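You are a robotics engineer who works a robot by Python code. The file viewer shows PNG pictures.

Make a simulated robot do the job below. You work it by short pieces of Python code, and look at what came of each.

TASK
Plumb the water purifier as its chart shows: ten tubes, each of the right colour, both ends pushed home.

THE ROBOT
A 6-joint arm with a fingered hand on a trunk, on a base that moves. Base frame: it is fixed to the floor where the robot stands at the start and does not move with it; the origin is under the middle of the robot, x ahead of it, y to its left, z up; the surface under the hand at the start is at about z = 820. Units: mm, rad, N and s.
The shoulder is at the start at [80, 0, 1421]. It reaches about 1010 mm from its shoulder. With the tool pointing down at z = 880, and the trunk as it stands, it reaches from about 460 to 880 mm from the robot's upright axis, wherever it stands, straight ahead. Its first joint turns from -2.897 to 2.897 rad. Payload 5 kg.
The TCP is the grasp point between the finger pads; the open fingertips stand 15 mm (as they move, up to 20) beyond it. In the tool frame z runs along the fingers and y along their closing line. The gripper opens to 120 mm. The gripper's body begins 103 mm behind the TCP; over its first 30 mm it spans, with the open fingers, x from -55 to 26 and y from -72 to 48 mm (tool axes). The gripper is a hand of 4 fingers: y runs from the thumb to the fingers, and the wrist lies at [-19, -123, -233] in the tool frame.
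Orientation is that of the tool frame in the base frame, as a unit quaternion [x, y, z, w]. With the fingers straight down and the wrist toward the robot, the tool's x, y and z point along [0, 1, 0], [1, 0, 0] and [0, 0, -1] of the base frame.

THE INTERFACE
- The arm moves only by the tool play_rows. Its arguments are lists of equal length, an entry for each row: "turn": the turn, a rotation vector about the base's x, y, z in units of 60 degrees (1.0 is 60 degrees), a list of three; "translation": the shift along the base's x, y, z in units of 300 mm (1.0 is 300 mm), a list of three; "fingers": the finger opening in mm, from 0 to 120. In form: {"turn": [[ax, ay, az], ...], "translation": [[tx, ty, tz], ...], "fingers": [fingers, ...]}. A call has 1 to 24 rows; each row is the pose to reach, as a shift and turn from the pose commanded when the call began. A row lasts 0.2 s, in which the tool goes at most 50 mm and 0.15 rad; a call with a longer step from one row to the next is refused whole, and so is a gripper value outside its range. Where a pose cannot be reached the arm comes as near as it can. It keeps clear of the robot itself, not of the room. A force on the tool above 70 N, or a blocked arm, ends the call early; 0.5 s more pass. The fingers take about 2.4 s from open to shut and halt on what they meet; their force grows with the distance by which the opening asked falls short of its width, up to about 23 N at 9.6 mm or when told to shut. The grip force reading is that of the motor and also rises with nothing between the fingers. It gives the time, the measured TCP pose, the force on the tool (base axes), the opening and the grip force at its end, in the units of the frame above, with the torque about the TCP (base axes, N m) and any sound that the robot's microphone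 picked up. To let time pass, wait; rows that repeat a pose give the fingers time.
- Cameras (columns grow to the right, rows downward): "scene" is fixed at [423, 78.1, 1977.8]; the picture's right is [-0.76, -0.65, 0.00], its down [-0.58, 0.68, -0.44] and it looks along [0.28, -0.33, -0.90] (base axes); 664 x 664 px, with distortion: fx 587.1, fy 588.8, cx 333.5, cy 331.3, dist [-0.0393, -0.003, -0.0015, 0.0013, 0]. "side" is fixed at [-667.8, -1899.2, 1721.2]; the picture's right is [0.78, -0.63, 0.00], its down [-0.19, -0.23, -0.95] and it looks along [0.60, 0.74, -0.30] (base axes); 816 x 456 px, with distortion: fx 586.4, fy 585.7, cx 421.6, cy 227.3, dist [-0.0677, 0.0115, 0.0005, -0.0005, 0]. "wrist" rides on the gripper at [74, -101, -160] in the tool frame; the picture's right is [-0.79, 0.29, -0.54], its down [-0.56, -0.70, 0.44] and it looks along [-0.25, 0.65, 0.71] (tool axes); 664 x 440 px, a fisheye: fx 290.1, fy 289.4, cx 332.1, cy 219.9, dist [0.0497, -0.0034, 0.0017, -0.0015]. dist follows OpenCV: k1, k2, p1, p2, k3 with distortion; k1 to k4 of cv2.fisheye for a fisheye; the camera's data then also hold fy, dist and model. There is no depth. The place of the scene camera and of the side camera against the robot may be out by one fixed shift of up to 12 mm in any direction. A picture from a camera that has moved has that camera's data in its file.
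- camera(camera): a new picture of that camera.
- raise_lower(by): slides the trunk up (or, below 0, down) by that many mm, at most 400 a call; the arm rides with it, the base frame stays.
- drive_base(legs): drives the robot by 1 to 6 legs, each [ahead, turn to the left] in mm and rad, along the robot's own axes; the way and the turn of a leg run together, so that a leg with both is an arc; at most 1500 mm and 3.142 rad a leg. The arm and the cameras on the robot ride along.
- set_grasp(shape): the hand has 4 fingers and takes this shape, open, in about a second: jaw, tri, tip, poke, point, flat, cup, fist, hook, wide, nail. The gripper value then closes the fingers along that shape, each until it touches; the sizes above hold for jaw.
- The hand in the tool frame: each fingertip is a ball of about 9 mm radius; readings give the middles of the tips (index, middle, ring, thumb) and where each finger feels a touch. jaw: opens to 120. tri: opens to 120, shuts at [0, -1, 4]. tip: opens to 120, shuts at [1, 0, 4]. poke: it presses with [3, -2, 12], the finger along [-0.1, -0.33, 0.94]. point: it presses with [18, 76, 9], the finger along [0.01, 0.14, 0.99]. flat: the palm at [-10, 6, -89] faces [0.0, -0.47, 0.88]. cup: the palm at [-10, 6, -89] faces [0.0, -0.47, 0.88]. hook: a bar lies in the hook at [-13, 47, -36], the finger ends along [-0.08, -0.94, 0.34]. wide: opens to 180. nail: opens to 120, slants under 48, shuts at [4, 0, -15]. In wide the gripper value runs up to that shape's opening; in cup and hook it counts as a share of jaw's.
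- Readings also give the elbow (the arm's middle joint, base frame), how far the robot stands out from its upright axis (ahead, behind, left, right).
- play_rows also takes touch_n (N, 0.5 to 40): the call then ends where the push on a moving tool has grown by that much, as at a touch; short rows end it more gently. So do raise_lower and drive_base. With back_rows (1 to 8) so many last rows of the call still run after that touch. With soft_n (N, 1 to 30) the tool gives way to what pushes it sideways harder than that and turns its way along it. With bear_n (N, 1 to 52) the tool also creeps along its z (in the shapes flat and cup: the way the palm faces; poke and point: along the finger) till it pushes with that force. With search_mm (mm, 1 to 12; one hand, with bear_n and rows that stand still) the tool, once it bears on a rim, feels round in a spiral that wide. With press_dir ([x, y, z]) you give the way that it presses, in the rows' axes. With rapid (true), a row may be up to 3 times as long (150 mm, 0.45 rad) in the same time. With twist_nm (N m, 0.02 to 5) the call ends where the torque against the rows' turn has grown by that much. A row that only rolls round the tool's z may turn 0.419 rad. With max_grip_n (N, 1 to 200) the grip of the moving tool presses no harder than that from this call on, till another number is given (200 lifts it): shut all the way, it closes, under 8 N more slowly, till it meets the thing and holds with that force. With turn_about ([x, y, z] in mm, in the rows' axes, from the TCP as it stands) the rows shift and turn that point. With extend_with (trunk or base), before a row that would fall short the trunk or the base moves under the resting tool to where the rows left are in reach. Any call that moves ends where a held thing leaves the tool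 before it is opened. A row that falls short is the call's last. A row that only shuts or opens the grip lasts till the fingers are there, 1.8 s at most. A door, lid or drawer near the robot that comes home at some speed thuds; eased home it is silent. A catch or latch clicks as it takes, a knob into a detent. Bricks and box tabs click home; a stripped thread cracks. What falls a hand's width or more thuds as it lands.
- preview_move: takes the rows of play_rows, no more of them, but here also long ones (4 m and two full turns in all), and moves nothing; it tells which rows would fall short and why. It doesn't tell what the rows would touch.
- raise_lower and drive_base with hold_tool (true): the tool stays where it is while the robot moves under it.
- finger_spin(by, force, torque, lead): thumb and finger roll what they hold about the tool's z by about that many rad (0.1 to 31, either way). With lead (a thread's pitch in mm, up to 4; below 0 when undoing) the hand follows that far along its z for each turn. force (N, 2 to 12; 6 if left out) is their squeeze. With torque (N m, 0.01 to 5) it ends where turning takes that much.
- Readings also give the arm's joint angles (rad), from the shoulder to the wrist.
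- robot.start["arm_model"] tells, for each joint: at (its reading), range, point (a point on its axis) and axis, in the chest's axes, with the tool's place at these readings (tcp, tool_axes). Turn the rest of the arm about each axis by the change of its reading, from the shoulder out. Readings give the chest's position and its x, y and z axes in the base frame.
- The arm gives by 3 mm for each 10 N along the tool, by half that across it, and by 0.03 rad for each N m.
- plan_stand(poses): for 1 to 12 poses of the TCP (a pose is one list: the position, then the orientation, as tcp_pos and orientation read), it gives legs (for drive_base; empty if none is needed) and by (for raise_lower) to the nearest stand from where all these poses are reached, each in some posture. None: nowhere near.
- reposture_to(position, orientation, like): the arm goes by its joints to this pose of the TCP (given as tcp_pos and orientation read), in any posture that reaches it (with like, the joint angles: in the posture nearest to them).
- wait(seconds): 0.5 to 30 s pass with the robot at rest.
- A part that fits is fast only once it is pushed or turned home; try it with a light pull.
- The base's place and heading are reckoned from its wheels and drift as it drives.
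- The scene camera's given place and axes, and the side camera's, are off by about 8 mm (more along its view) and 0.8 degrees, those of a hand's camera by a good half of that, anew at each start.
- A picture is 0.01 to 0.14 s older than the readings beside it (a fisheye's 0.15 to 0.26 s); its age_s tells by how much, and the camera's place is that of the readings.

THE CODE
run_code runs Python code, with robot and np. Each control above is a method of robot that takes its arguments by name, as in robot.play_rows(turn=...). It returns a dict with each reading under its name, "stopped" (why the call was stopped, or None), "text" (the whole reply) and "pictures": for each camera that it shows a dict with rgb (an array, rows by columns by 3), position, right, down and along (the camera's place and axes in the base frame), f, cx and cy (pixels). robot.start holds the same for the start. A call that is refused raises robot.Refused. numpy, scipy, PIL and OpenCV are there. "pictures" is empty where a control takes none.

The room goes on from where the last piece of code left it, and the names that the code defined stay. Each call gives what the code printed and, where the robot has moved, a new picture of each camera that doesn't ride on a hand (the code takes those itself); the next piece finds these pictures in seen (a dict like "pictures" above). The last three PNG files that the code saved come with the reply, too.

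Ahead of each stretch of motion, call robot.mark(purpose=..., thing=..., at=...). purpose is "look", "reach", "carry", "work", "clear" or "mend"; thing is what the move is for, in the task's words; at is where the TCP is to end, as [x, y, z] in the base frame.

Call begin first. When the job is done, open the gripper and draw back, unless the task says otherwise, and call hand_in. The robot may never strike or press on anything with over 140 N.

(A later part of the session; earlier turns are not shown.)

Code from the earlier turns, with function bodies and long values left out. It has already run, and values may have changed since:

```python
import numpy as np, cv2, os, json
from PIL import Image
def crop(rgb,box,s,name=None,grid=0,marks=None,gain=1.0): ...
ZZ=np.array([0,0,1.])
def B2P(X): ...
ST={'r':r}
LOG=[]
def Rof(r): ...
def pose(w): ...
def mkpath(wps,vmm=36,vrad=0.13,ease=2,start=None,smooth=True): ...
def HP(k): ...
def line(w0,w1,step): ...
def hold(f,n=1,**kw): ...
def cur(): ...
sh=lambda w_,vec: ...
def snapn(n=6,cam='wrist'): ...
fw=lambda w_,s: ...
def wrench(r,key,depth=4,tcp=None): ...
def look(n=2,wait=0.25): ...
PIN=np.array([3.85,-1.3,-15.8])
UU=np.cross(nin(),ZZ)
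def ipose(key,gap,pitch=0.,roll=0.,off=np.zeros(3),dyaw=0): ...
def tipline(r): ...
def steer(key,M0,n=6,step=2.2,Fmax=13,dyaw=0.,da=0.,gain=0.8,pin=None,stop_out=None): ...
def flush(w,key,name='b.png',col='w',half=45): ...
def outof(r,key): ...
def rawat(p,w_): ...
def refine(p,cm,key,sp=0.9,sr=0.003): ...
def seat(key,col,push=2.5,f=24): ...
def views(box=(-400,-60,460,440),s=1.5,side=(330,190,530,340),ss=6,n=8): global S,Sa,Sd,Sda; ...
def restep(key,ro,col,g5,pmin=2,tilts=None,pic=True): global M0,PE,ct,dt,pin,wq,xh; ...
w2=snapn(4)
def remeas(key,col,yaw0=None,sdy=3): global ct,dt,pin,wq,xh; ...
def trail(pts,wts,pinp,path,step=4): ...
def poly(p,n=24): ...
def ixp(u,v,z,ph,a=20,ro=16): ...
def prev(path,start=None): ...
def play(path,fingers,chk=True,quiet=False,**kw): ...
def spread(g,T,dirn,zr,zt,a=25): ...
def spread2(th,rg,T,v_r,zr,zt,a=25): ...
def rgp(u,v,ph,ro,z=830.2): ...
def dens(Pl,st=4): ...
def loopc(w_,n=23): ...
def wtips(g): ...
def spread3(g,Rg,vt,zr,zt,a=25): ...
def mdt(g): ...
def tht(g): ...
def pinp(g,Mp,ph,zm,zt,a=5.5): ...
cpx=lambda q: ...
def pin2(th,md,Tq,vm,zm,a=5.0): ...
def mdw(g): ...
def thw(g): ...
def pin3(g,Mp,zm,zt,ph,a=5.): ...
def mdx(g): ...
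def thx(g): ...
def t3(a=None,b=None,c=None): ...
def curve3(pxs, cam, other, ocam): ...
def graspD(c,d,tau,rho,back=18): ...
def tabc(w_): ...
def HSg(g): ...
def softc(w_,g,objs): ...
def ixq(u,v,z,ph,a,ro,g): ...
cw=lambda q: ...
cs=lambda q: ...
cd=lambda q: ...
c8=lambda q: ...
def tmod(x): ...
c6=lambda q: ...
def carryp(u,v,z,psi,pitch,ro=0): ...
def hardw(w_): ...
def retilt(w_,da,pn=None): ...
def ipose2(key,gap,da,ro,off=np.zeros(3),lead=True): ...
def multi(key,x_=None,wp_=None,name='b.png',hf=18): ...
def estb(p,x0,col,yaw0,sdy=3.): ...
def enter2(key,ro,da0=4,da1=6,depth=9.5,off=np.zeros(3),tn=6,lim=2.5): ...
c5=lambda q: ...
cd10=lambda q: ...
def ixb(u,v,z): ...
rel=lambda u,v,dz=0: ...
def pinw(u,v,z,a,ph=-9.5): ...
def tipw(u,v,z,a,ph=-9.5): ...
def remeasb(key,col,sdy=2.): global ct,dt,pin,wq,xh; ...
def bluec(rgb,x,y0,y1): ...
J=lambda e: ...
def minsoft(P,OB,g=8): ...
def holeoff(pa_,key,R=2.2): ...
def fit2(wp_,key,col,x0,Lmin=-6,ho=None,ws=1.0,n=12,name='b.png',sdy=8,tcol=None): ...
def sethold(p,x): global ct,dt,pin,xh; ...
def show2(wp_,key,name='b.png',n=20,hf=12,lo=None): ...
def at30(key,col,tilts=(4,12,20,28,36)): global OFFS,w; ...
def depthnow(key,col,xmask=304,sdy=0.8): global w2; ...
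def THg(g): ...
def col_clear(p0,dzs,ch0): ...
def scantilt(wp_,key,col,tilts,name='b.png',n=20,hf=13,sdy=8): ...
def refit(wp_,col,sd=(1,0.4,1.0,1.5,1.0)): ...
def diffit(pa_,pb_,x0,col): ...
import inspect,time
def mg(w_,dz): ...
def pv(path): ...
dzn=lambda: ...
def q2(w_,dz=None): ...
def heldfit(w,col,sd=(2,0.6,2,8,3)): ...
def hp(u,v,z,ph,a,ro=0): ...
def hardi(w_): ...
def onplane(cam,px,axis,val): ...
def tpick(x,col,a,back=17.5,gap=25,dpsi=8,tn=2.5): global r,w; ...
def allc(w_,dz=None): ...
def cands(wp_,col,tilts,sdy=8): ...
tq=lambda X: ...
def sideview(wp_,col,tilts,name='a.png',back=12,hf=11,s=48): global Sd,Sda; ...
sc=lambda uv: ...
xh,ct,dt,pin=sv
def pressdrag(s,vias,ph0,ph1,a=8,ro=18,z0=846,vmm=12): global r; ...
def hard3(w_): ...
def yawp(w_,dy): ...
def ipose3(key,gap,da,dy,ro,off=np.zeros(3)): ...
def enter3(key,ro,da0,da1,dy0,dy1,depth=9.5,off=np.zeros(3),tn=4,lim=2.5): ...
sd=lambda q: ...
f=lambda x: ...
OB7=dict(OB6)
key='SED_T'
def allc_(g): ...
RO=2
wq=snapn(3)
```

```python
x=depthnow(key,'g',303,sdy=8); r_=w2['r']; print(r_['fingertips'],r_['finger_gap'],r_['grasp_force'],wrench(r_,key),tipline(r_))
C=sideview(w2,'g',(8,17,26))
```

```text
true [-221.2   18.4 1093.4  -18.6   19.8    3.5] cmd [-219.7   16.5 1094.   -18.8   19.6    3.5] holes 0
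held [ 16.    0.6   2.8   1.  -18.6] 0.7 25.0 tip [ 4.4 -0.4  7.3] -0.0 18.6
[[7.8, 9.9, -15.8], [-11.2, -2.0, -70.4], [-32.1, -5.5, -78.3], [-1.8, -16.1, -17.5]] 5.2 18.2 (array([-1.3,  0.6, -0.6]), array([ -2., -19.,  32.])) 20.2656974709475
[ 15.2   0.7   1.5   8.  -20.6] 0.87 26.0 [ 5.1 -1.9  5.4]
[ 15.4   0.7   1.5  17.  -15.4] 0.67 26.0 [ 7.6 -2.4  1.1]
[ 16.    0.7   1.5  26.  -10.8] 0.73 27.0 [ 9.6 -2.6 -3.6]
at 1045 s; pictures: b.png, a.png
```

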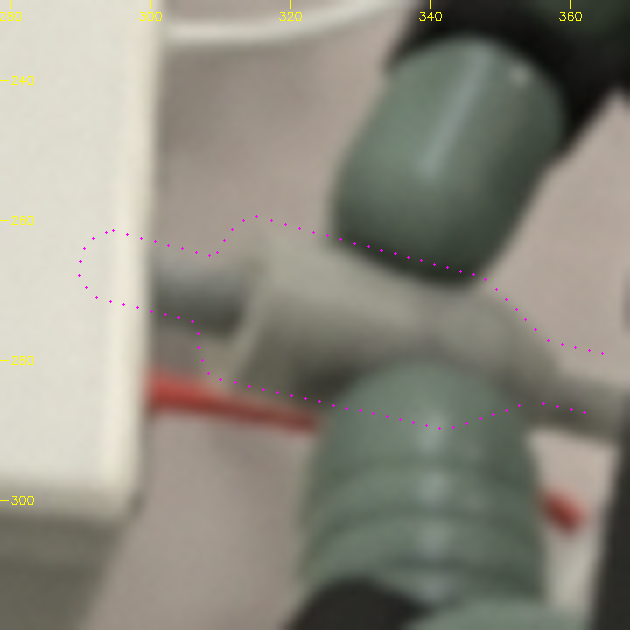

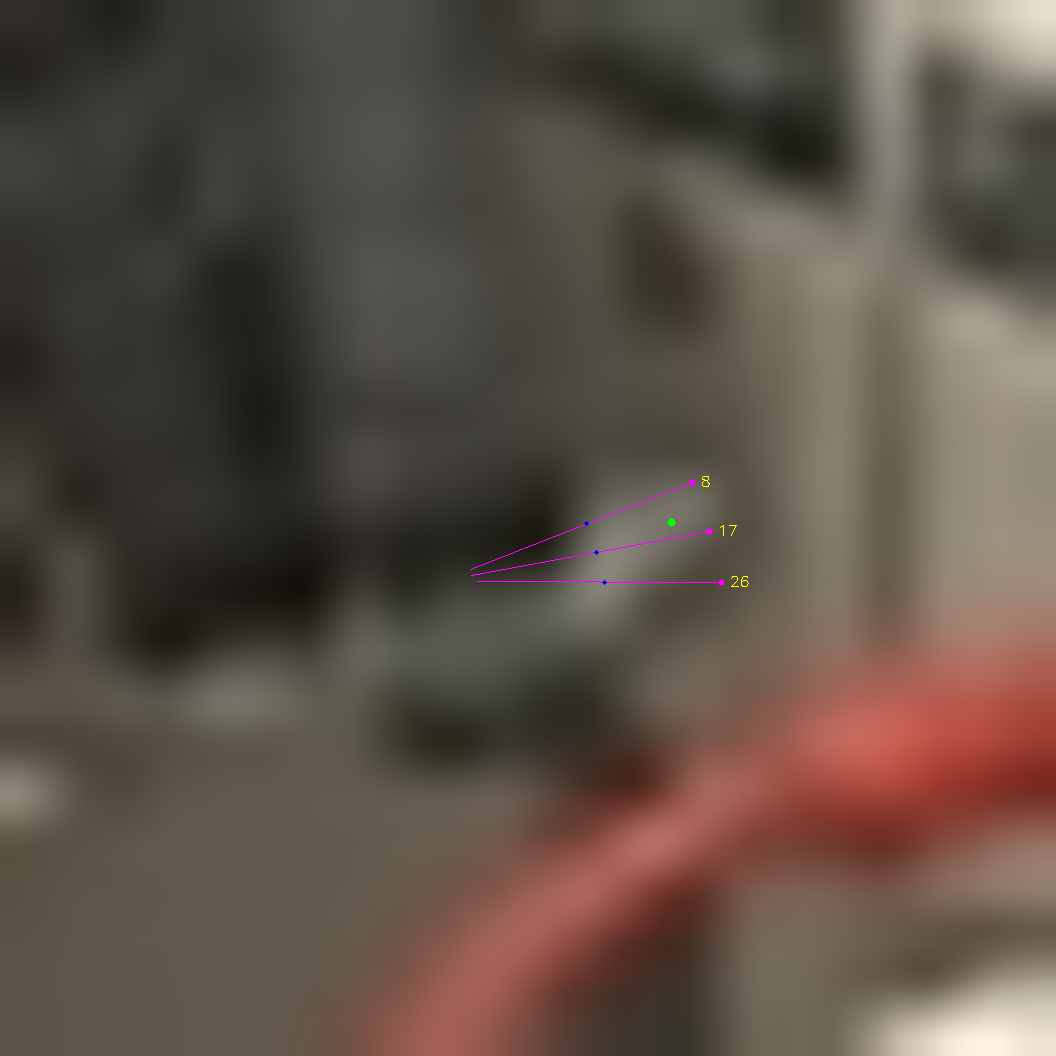

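```python
robot.mark(purpose="mend", thing="last white tube's first plug at SEDIMENT IN", at=[float(v) for v in pose(fw(cur(),-7))[0]])
c0=cur()
r=play(line(c0,fw(c0,-7),3.5),0,chk=False); r=hold(0,1); print(tipline(r))
time.sleep(0.4)
wq=snapn(3); ST['cmd']=refine(wq,cur(),key)
xh=np.array([16.5,0.6,1.5,12,-17.])
C=sideview(wq,'g',(0,6,12,18,24))
sethold(wq,C[2][0]); show2(wq,key)
```

```text
t1045.9 at [-219.7   24.2 1094.   -18.8   19.8    3.5] F [ 0.3 -0.5 -0.1] gap 5.4 grip 10.2 tips [6.0, 9.6, -14.2] [-1.8, -16.1, -17.5] touch [[3.6, 3.7, -10.9], None, None, [-0.7, -8.5, -14.1]] {'stops so far': '1, the hardest at 90 N'}
t1046.2 at [-220.2   23.3 1093.3  -18.8   19.7    3.5] F [ 1.4 -0.4 -0.6] mean [ 0.3 -0.1 -0.6] gap 5.4 grip 9.4 tips [6.0, 9.6, -14.2] [-1.8, -16.1, -17.5] touch [[3.1, 3.4, -10.6], None, None, [0.5, -9.3, -13.8]] {'stops so far': '1, the hardest at 90 N'}
16.883145890489672
refined [-221.1   24.1 1093.3  -18.7   19.6    3.4] chain [-219.7   23.5 1094.   -18.8   19.6    3.5] holes []
[ 17.6   0.7   1.5  -0.  -18.8] 0.65 42.0 [4.  4.7 8.3]
[ 16.9   0.6   1.5   6.  -15.9] 0.67 44.0 [5.6 4.7 5.1]
[ 16.7   0.6   1.5  12.  -12.9] 0.66 44.0 [7.2 4.5 2. ]
[16.8  0.6  1.5 18.  -9.6] 0.66 43.0 [ 8.8  4.6 -1.2]
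[16.9  0.6  1.5 24.  -6.2] 0.69 43.0 [10.3  4.9 -4.5]
hole off [-1.44 -1.99]
at 1047 s; pictures: scene, side, a.png, b.png
```

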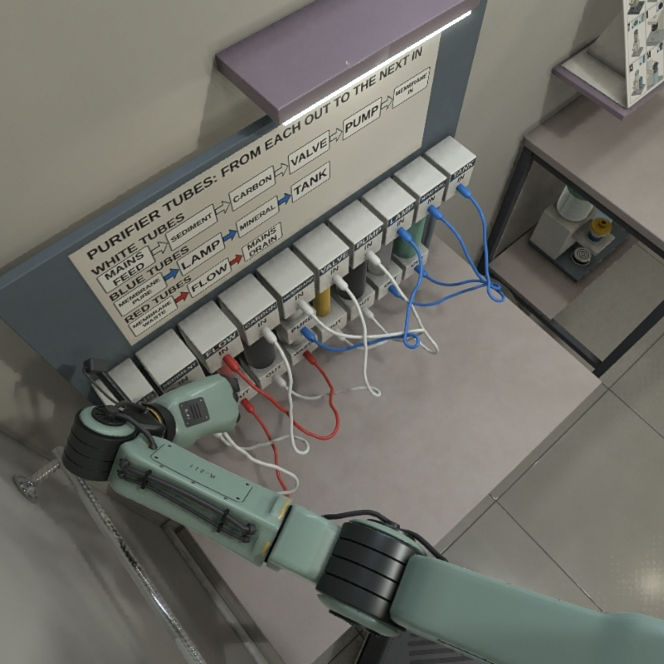

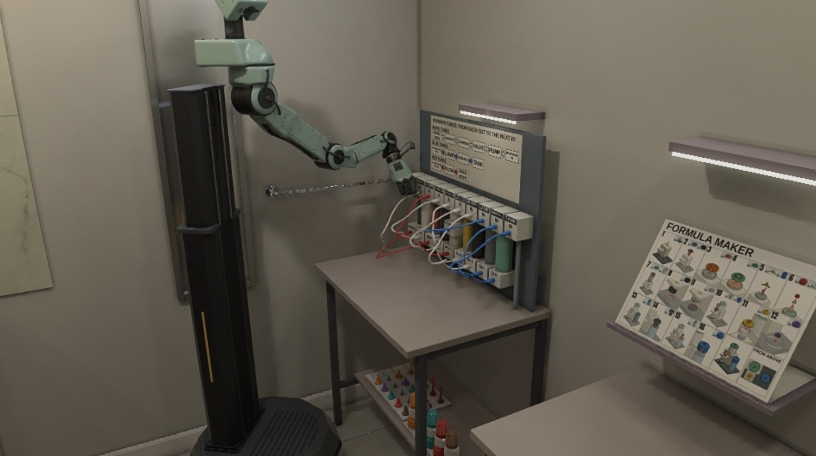

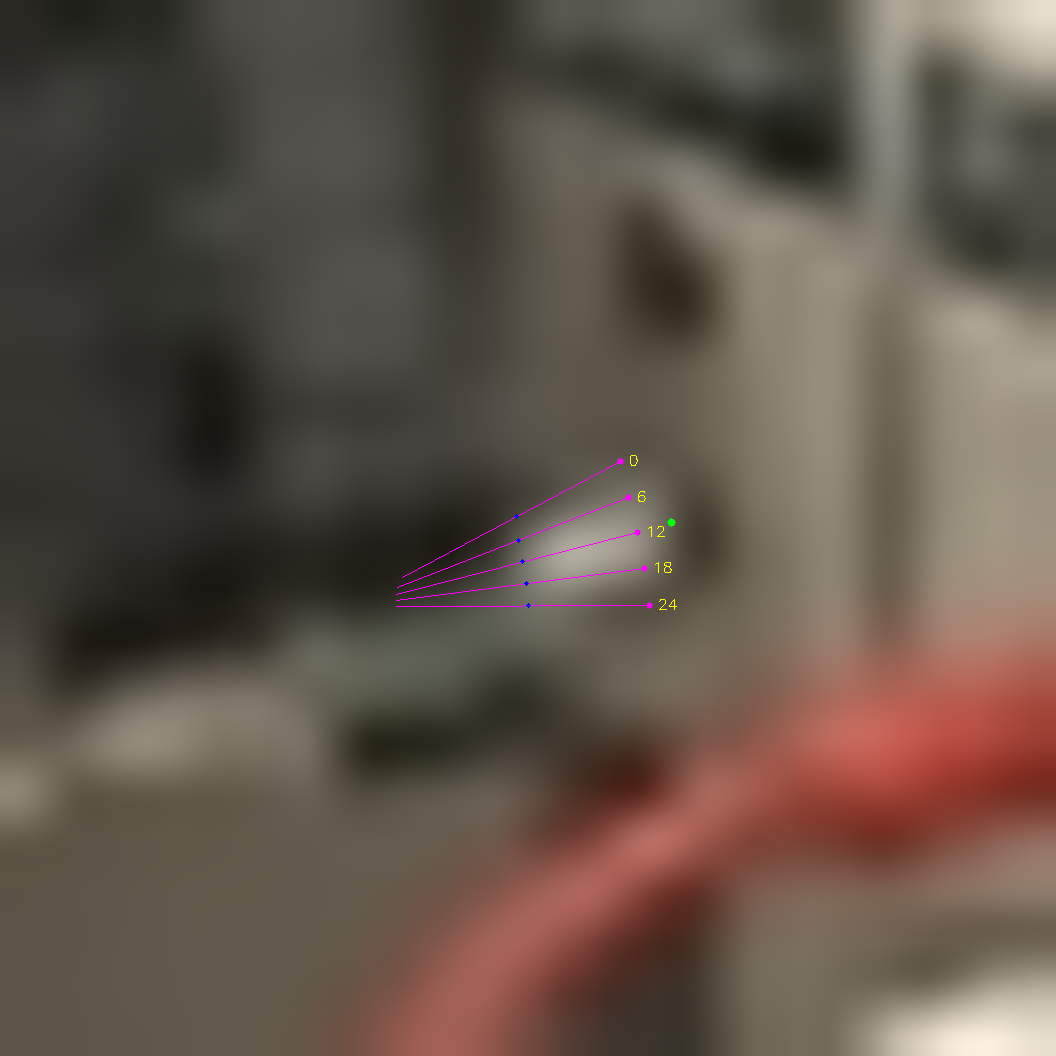

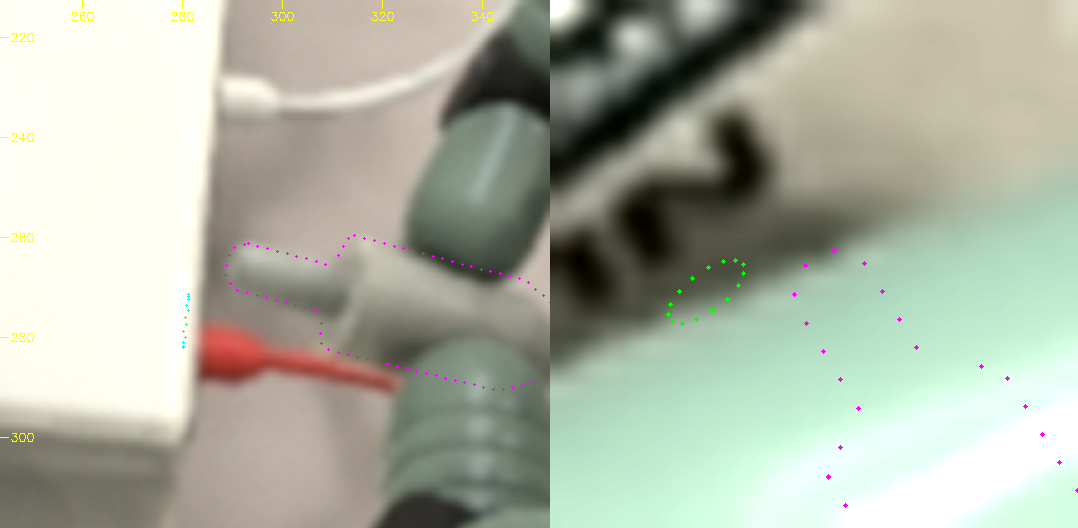

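```python
sethold(wq,[16.7,0.6,1.5,11.5,-13.2])
g=ipose3(key,5,4,1,RO); print(g.round(1),hard3(g),hard3(yawp(retilt(ipose(key,-13.8,0,RO),6),4)))
P=mkpath([g],vmm=4,vrad=0.04,ease=1); s=pv(P); print(s[:25],len(P)); assert s.startswith('every')
r=play(P,0,chk=False); r=hold(0,1)
M0=np.mean([wrench(l,key)[1] for l in LOG[-2:]],0); print(M0,tipline(r))
time.sleep(0.3)
wq=snapn(3); ST['cmd']=refine(wq,cur(),key)
C=sideview(wq,'g',(0,6,12,18,24))
sethold(wq,C[2][0]); show2(wq,key)
```

```text
[-225.    25.8 1093.   -12.3   14.9    2.9] front 37(7) wall 88 bar 117 other 34 front 22(9) wall 86 bar 115 other 25
every row is in reach
fin 5
t1048.2 at [-224.1   25.6 1094.1  -12.4   15.2    3.3] F [ 0.5  0.2 -0.6] gap 5.4 grip 9.7 tips [6.0, 9.6, -14.2] [-1.8, -16.1, -17.5] touch [[2.7, 4.7, -10.5], None, None, [0.3, -8.7, -13.3]] {'stops so far': '1, the hardest at 90 N'}
t1048.5 at [-224.2   25.6 1094.1  -12.4   15.2    3.3] F [ 0.   0.8 -0.1] mean [-0.6  0.1 -0.5] gap 5.4 grip 10.4 tips [6.0, 9.6, -14.2] [-1.8, -16.1, -17.5] touch [[3.6, 3.7, -9.6], None, None, [-0.7, -9.2, -13.8]] {'stops so far': '1, the hardest at 90 N'}
[-17.5 -20.  -21.5] 16.883145890489672
refined [-225.2   26.5 1093.2  -12.3   15.1    3.1] chain [-225.    25.8 1093.   -12.3   14.9    2.9] holes []
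[ 17.6   0.7   1.3   0.  -18.9] 0.89 45.0 [-3.   5.9  6.2]
[ 16.9   0.7   1.2   6.  -16.3] 0.83 44.0 [-1.6  6.   3.1]
[ 16.5   0.7   1.3  12.  -13.1] 0.85 45.0 [-0.   6.  -0.1]
[ 16.6   0.7   1.3  18.  -10. ] 0.81 44.0 [ 1.4  6.  -3.3]
[16.9  0.7  1.3 24.  -6.5] 0.85 45.0 [ 3.1  6.3 -6.6]
hole off [-1.7  -1.94]
at 1049 s; pictures: scene, side, a.png, b.png
```

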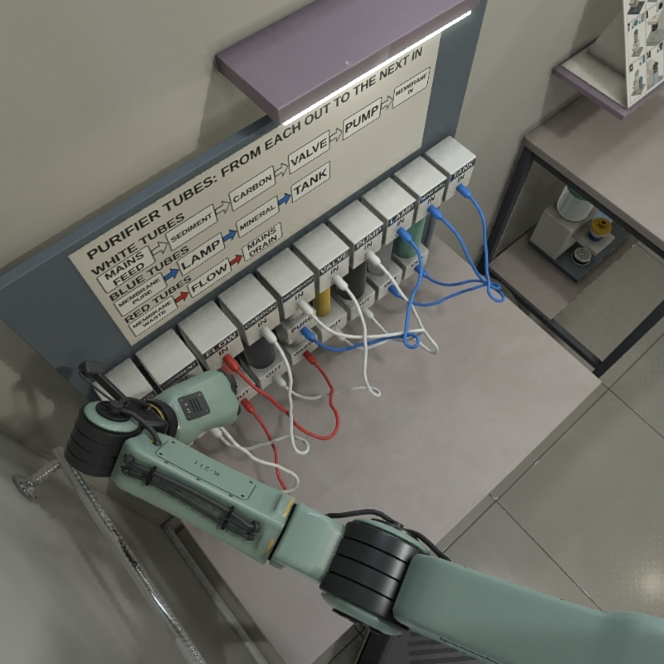

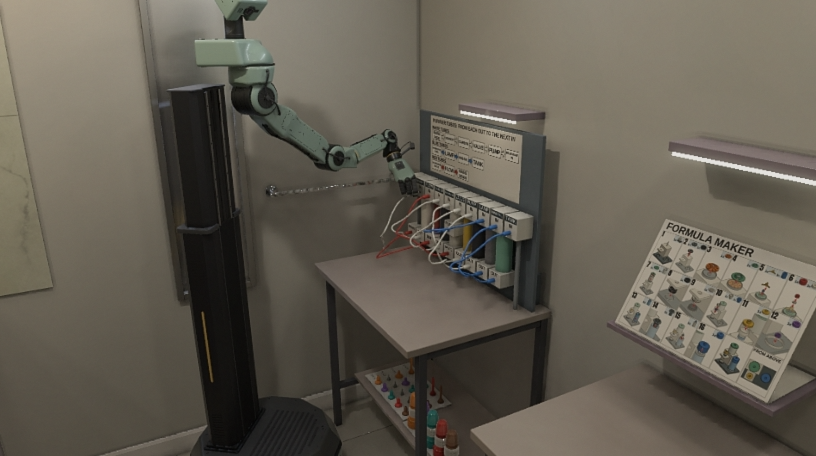

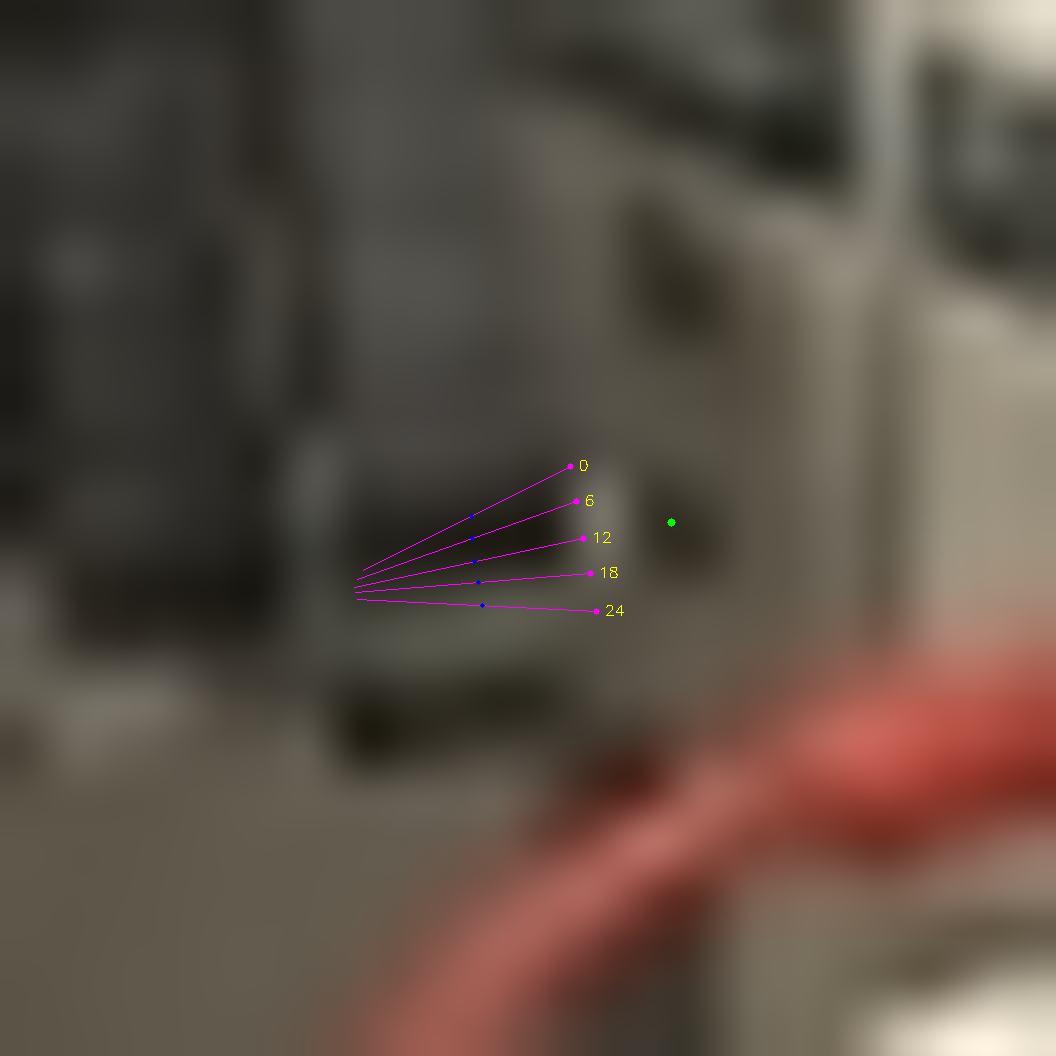

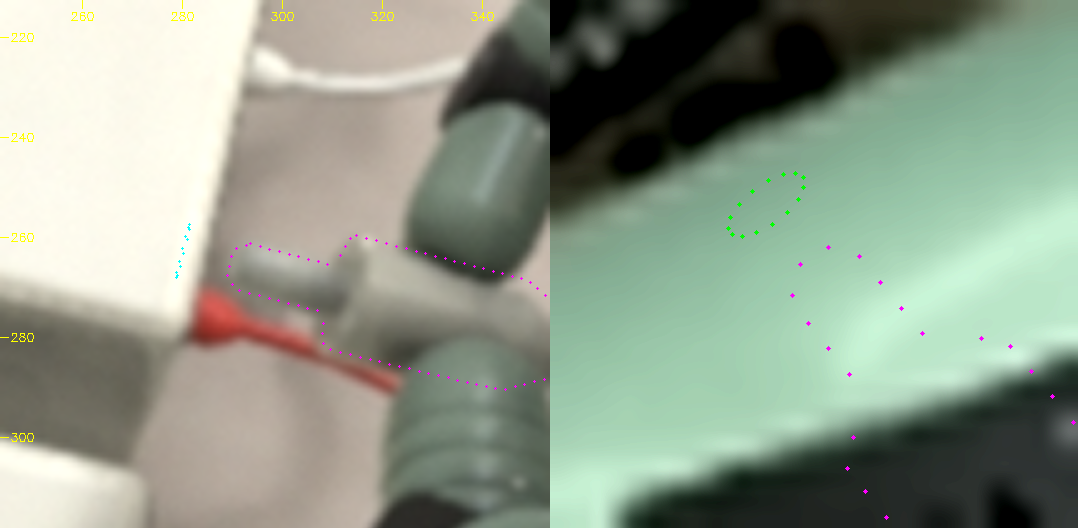

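```python
sethold(wq,[16.6,0.7,1.3,10,-14.2])
d=enter3(key,RO,4,6,1,4,tn=3.5); print(tipline(ST['r']))
time.sleep(0.3)
x=depthnow(key,'g',303,sdy=8)
```

```text
t1051.2 at [-223.2   14.7 1093.4  -11.3   14.8    2.4] F [ 1.1  1.6 -1.7] gap 4.9 grip 18.1 tips [6.0, 9.6, -14.2] [-2.1, -14.9, -16.9] touch [[2.7, 3.7, -9.9], None, None, [1.0, -9.4, -13.2]] STOP stopped in row 11: the force on the tool changed by as much as was asked; the commanded pose now lies on the r {'stops so far': '1, the hardest at 90 N'}
F [-1.6 -1.1 -1.7] M [27.5 -7.  74.5] out 24.5 depth 5.9 minclear 20.4
18.294518271984696
true [-224.6   16.1 1093.3  -11.2   14.7    2.2] cmd [-223.2   14.7 1093.4  -11.3   14.8    2.4] holes 0
held [ 16.4   0.6   3.    6.  -11.3] 0.66 22.0 tip [ 1.4 -4.4  0.7] 0.0 8.9
at 1052 s; pictures: scene, side, b.png
```

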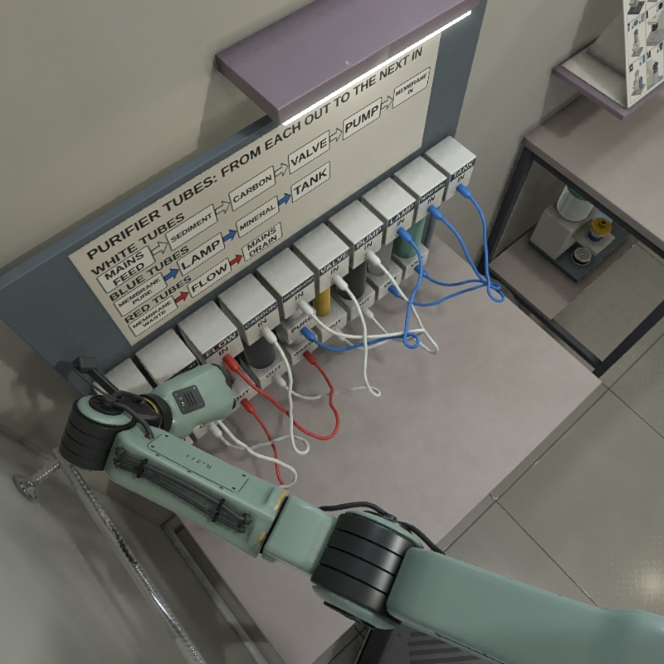

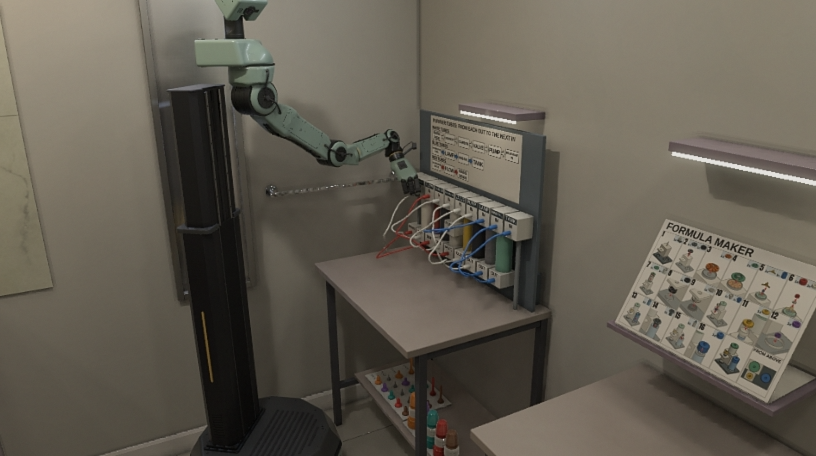

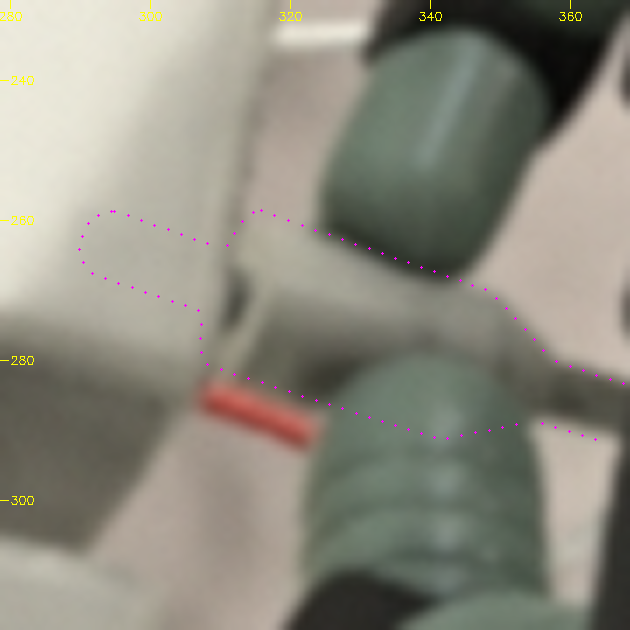

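```python
r=steer(key,M0,n=10,step=2.3,Fmax=16,pin=pin,stop_out=11.5,da=3)
```

```text
t1052.6 du 0.9 dz -0.1 s 2.3 -> F [-2.6 -2.6 -2.8] M [ 10.5 -34.   42.5] out 24.9 gap 3.6 grip 22.9 tl 24 
t1053.1 du 0.5 dz -0.5 s 2.3 -> F [-6.8 -2.4 -0.9] M [40.5 65.  30.5] out 23.5 gap 3.7 grip 23.3 tl 24 
t1053.8 du 0.4 dz 0.9 s 2.3 -> F [-10.6  -3.1  -1.8] M [23.5 43.  21.5] out 23.9 gap 3.7 grip 23.4 tl 26 
t1054.2 du 0.3 dz 0.6 s 2.3 -> F [-11.2  -2.6  -2.4] M [23.5 -5.   1.5] out 21.9 gap 3.7 grip 23.0 tl 27 
t1054.9 du 0.0 dz -0.1 s 2.3 -> F [-14.1  -2.8  -2.1] M [ 64.5  18.  -35.5] out 21.7 gap 3.7 grip 22.9 tl 28 
t1055.3 du -0.4 dz 0.2 s 1.0 -> F [-14.5  -3.8  -2.6] M [ 33.5   4.  -27.5] out 21.6 gap 3.6 grip 23.2 tl 28 
t1055.8 du -0.3 dz 0.1 s 0.8 -> F [-15.8  -4.9  -2.4] M [ 25.5  11.  -16.5] out 21.6 gap 3.6 grip 22.9 tl 31 
t1056.3 du -0.2 dz 0.1 s 0.1 -> F [-14.8  -3.   -3.2] M [  7.5  24.  -60.5] out 21.1 gap 3.6 grip 22.7 tl 29 
t1056.7 du -0.7 dz 0.3 s 0.6 -> F [-16.7  -4.1  -2.6] M [ -6.5   2.  -26.5] out 20.4 gap 3.7 grip 23.0 tl 27 
t1057.0 du -0.3 dz 0.0 s 0.0 -> F [-16.2  -3.9  -2.6] M [-30.5  39.  -36.5] out 20.3 gap 3.7 grip 23.0 tl 27
at 1057 s; pictures: scene, side
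```

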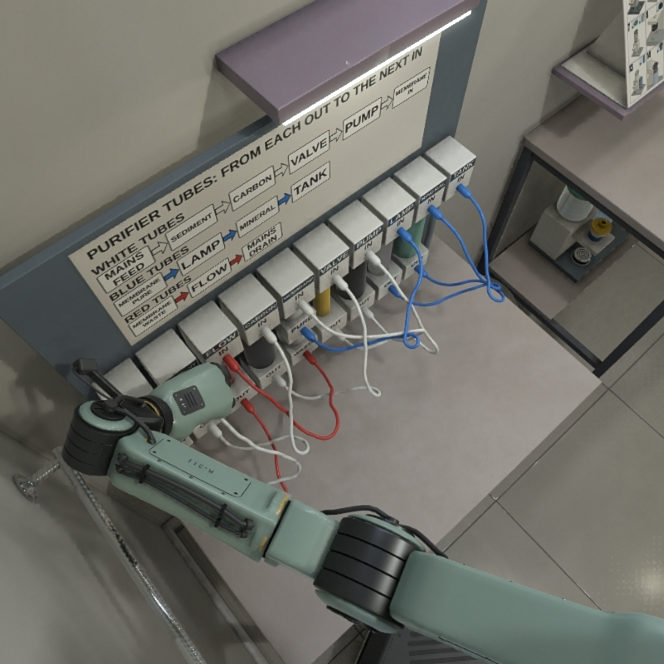

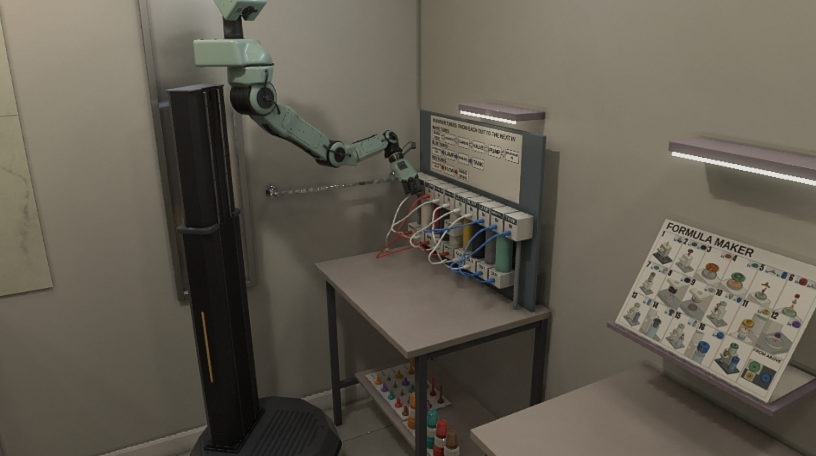

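```python
x=depthnow(key,'g',312,sdy=8); r_=ST['r']; print(r_['fingertips'],r_.get('finger_touch'),[k for k in r_])
print(hard3(w2['true']),softc(w2['true'],4,{'R1':OB7['R1']}))
Image.fromarray(crop(w2['rgb'],(220,130,440,350),5,gain=1.5)).save('a.png')
Sd=snapn(20,'side'); Image.fromarray(crop(Sd['rgb'],(365,135,455,265),8,gain=1.6)).save('c.png')
```

```text
true [-222.7    9.7 1094.4  -11.1   18.1    2.1] cmd [-223.     0.1 1095.1  -11.3   17.8    2.4] holes 0
held [ 15.1   0.5   3.8  13.8 -13.7] 0.7 17.0 tip [ 1.3 -6.5 -0.9] -2.6 4.6
[[5.6, 8.6, -16.0], [-10.9, -3.2, -69.6], [-32.1, -5.5, -78.3], [-5.5, -13.5, -17.6]] None ['stopped', 'text', 'time', 'tcp_pos', 'orientation', 'wrist_force', 'ft_torque', 'finger_gap', 'grasp_force', 'shape', 'fingertips', 'touch', 'joint angles', 'elbow', "joints allow a turn about the tool's z of", 'trunk travel left (down, up)', 'robot x, y, heading', 'stands out', 'chest position', 'chest axes', 'stops so far', 'pictures']
front 27(9) wall 86 bar 114 other 29 R1:21(16) tab 279 hard 27
at 1057 s; pictures: b.png, a.png, c.png
```

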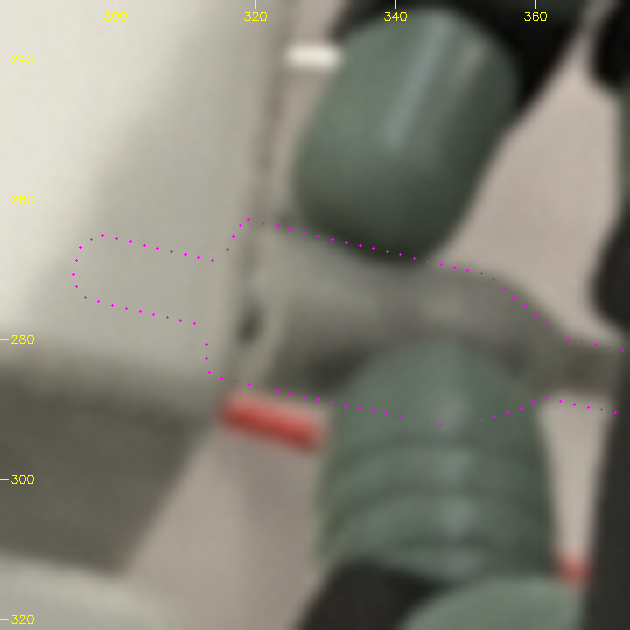

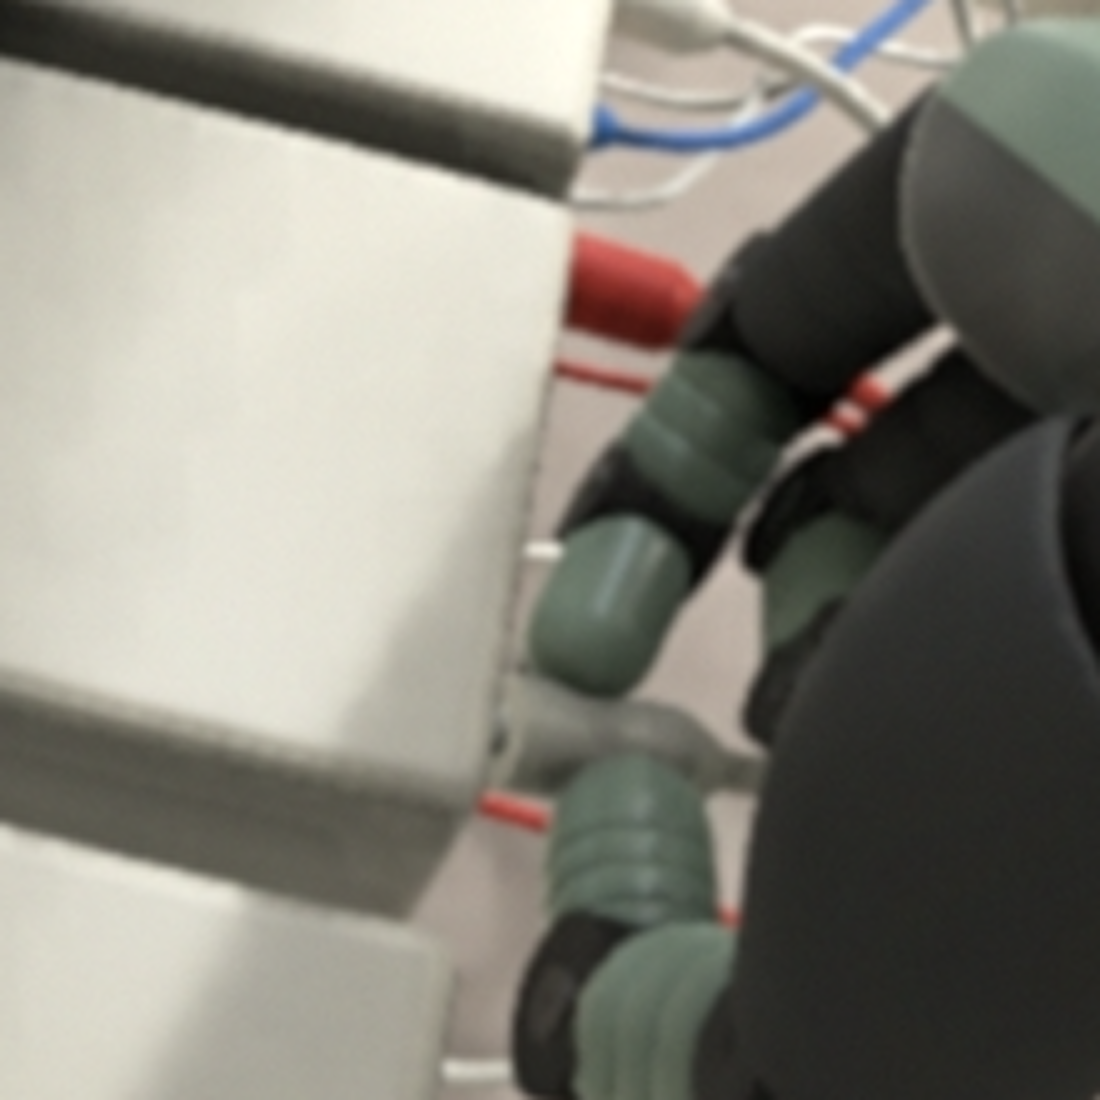

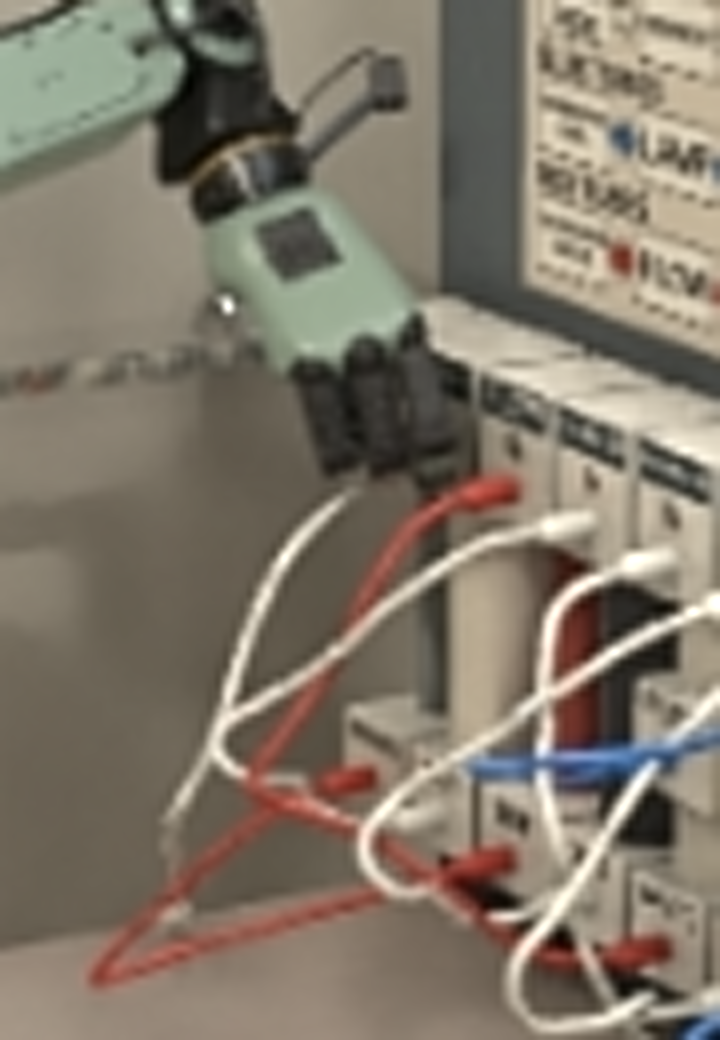

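```python
print(r_['touch'])
for i,l in enumerate(LOG):
    if l.get('heard') and 'snap' in str(l['heard']):
        p=np.array(l['tcp_pos']); U=B2P(p); ks=[m+s for m in ['MAINS','SED','FLOW','CARB','MEM','VALVE','PUMP','LAMP','MIN','TANK'] for s in ['_T','_B']]+['MEM_M']
        k=min(ks,key=lambda k:np.linalg.norm(HP(k)-p-Rof(l)@PIN))
        print(k,[(wrench(m,k)[0].tolist(),round(float(outof(m,k)),1)) for m in LOG[i-3:i+1]])
```

```text
[[3.8, 3.5, -11.7], None, None, [-3.3, -7.8, -11.3]]
PUMP_B [([-2.6, -0.8, -0.7], 29.9), ([-3.4, -2.0, -0.5], 26.3), ([-9.6, -1.6, -0.8], 26.0), ([-9.5, -3.0, -1.3], 21.3)]
VALVE_B [([-1.1, -1.7, 1.9], 13.0), ([0.3, -0.2, 0.2], 23.7), ([0.1, -0.0, 0.0], 21.8), ([-11.2, -0.6, 1.5], 17.8)]
PUMP_T [([-9.5, 3.0, -2.6], 17.2), ([-10.2, 3.1, -2.0], 17.0), ([-10.1, 3.8, -2.2], 15.7), ([-10.0, 1.7, -1.4], 13.2)]
LAMP_B [([-7.8, -3.8, -3.3], 23.8), ([-10.4, -3.7, -4.4], 21.8), ([-12.4, -6.1, -4.2], 21.1), ([-9.9, -5.9, -4.4], 16.3)]
MIN_B [([-17.2, -0.6, -0.1], 20.0), ([-17.7, -0.9, 0.5], 19.7), ([-18.4, -1.7, 0.9], 19.5), ([-12.5, -0.7, -0.5], 14.8)]
MIN_T [([-15.7, 1.8, -1.2], 18.3), ([-14.0, 2.4, -1.6], 18.5), ([-11.5, 1.7, -3.0], 13.8), ([-10.8, 3.0, -0.4], 12.9)]
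TANK_T [([-9.2, 0.9, -2.0], 23.5), ([-10.1, -0.3, -2.7], 23.3), ([-12.3, -0.5, -2.5], 20.3), ([-9.7, -1.7, -1.6], 17.1)]
MEM_T [([-8.3, 0.4, -0.7], 21.9), ([-12.2, 0.2, -1.1], 21.4), ([-12.4, 0.7, -2.2], 18.2), ([-11.7, 1.1, -2.0], 15.8)]
MEM_M [([-15.0, -3.9, 2.3], 20.2), ([-15.1, -2.4, 2.2], 20.3), ([-14.1, -4.4, 3.0], 19.7), ([-8.8, -4.1, 3.2], 15.1)]
LAMP_T [([-11.5, 0.2, 0.5], 25.1), ([-11.9, 0.1, -0.3], 23.5), ([-12.8, 0.3, 0.0], 23.0), ([-10.4, -0.5, 0.6], 18.6)]
MEM_B [([-10.7, -4.1, 1.6], 20.1), ([-14.1, -3.2, 2.0], 19.4), ([-10.3, -5.0, 1.3], 15.1), ([-11.3, -4.7, 1.7], 14.3)]
FLOW_T [([-9.1, -0.2, -0.6], 17.8), ([-10.3, -1.9, 0.6], 15.9), ([-9.7, -1.0, 0.6], 13.3), ([-10.6, -1.5, 0.4], 11.7)]
CARB_B [([-9.5, 2.2, -0.2], 19.0), ([-13.8, 2.6, 0.6], 16.8), ([-12.1, 1.7, -0.5], 15.2), ([-10.0, 0.2, 1.4], 13.2)]
VALVE_T [([-13.4, 2.1, 0.5], 18.4), ([-13.5, 2.7, 1.0], 15.7), ([-9.3, 3.8, -0.6], 12.0), ([-12.4, 0.3, -0.6], 9.5)]
FLOW_B [([-11.9, -2.3, 3.7], 22.2), ([-12.6, -3.6, 3.4], 19.5), ([-9.8, -2.0, 1.8], 16.3), ([-12.2, -3.9, 2.7], 14.7)]
MAINS_B [([-10.6, 2.0, 0.3], 19.4), ([-8.4, 0.6, 1.2], 15.6), ([-10.0, 0.2, 2.0], 12.9), ([-11.8, 2.1, 1.1], 12.2)]
SED_B [([-10.5, 0.2, -0.2], 17.9), ([-10.3, -0.0, -0.9], 18.2), ([-11.5, 0.5, -2.1], 16.6), ([-9.2, -0.7, -2.5], 11.9)]
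CARB_T [([-14.7, -1.8, 1.0], 18.5), ([-13.9, -2.5, 0.2], 16.4), ([-13.3, -1.8, 0.1], 16.0), ([-9.8, -1.9, -0.3], 13.1)]
at 1057 s; pictures: none, as the robot has not moved
```

```python
c0=cur(); nx=sh(c0,-0.8*UU+1.0*ZZ)
r=play([nx],0,chk=False); print(wrench(r,key),outof(r,key),r.get('heard'))
if not r.get('heard'): r=steer(key,M0,n=6,step=2.0,Fmax=17.5,pin=pin,stop_out=11.0,gain=1.0)
```

```text
t1057.7 at [-223.9    6.1 1098.4  -11.3   17.8    2.2] F [ 2.7 12.1 -1. ] gap 4.1 grip 23.0 tips [6.1, 9.4, -16.1] [-5.4, -14.6, -17.6] touch [[4.0, 4.2, -12.4], None, None, [-1.8, -8.3, -11.7]] {'stops so far': '1, the hardest at 90 N'}
(array([-12.1,  -2.7,  -1. ]), array([  9.,  77., -47.])) 18.5 None
t1058.1 du -0.4 dz 1.2 s 2.0 -> F [-13.6  -2.4  -1.4] M [ 43.5  21.  -26.5] out 16.4 gap 4.1 grip 22.8 tl 24 
t1058.6 du -0.4 dz 0.3 s 2.0 -> F [-14.3  -2.6   0.2] M [-2.5 45.  -5.5] out 15.7 gap 4.1 grip 22.7 tl 24 
t1059.3 du -0.1 dz 0.8 s 1.6 -> F [-10.7  -1.6   1.3] M [17.5 -1.  34.5] out 10.3 gap 4.1 grip 23.3 tl 21 snap
at 1059 s; pictures: scene, side
```

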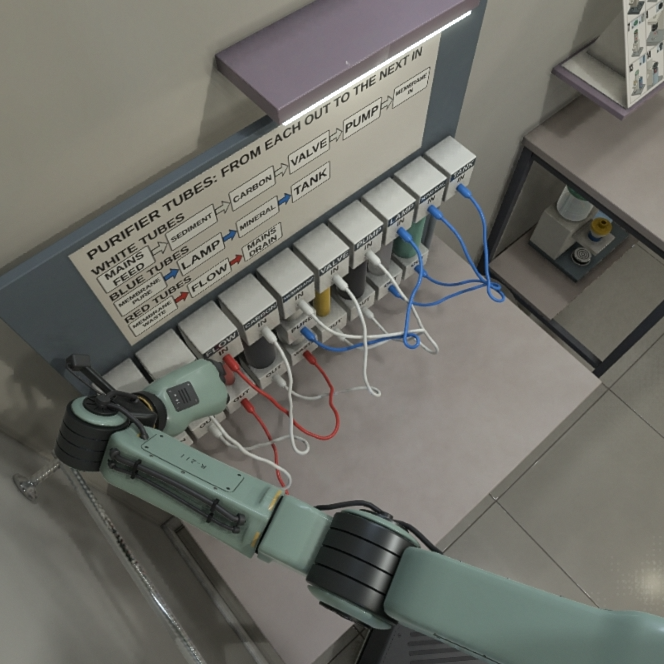

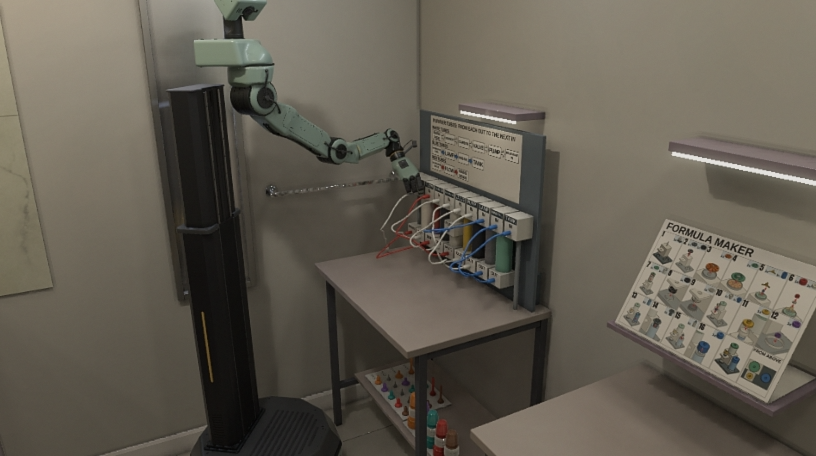

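```python
r=seat(key,'w',push=2.0)
w=look(); flush(w,key,'a.png',col='g')
views(box=(-420,0,100,440),s=2.2,side=(350,170,450,280),ss=9,n=16)
```

```text
t1060.0 at [-225.3   -2.6 1100.2  -11.    17.9    2.2] F [ 0.  10.3  0.5] gap 4.3 grip 23.5 tips [5.9, 10.4, -14.8] [-3.6, -14.3, -17.1] touch [[2.6, 4.7, -10.8], None, None, [-0.9, -8.7, -11.0]] {'stops so far': '1, the hardest at 90 N'}
t1060.9 at [-225.9    0.4 1100.8  -10.9   18.2    2.3] F [-0.7 -4.9 -0.6] gap 4.3 grip 23.1 tips [6.1, 9.3, -14.7] [-1.3, -15.4, -16.2] touch [[1.9, 3.8, -10.2], None, None, [2.1, -9.4, -10.0]] {'stops so far': '1, the hardest at 90 N'}
t1061.5 at [-225.1    1.8 1101.4  -11.1   17.9    2.3] F [-0.1  1.5  1.5] gap 6.4 grip 0.1 tips [6.6, 9.9, -15.0] [-1.7, -16.7, -15.8] touch [[4.6, 4.6, -11.5], None, None, [-1.2, -9.1, -13.2]] {'stops so far': '1, the hardest at 90 N'}
t1062.2 at [-224.6    0.9 1100.2  -11.1   17.9    2.2] F [-0.3  1.5  0.1] mean [-0.2  0.5 -0. ] gap 23.9 grip 0.1 tips [3.6, 21.0, -14.8] [2.3, -23.2, -16.2] touch [None, None, None, [8.8, -49.0, -20.1]] {'stops so far': '1, the hardest at 90 N'}
SED_T pushed -10.3 pulled 4.9 out at pull 10.5
true [-225.3    2.2 1099.1  -10.9   18.2    2.1] cmd [-224.3    0.5 1098.8  -11.3   17.8    2.4] holes 0
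SED_T shoulder stands out by 0.0 [-0.3  0.  -0.1 -1.1  0.5] 0.69 19.0
at 1062 s; pictures: scene, side, a.png, b.png, c.png
```

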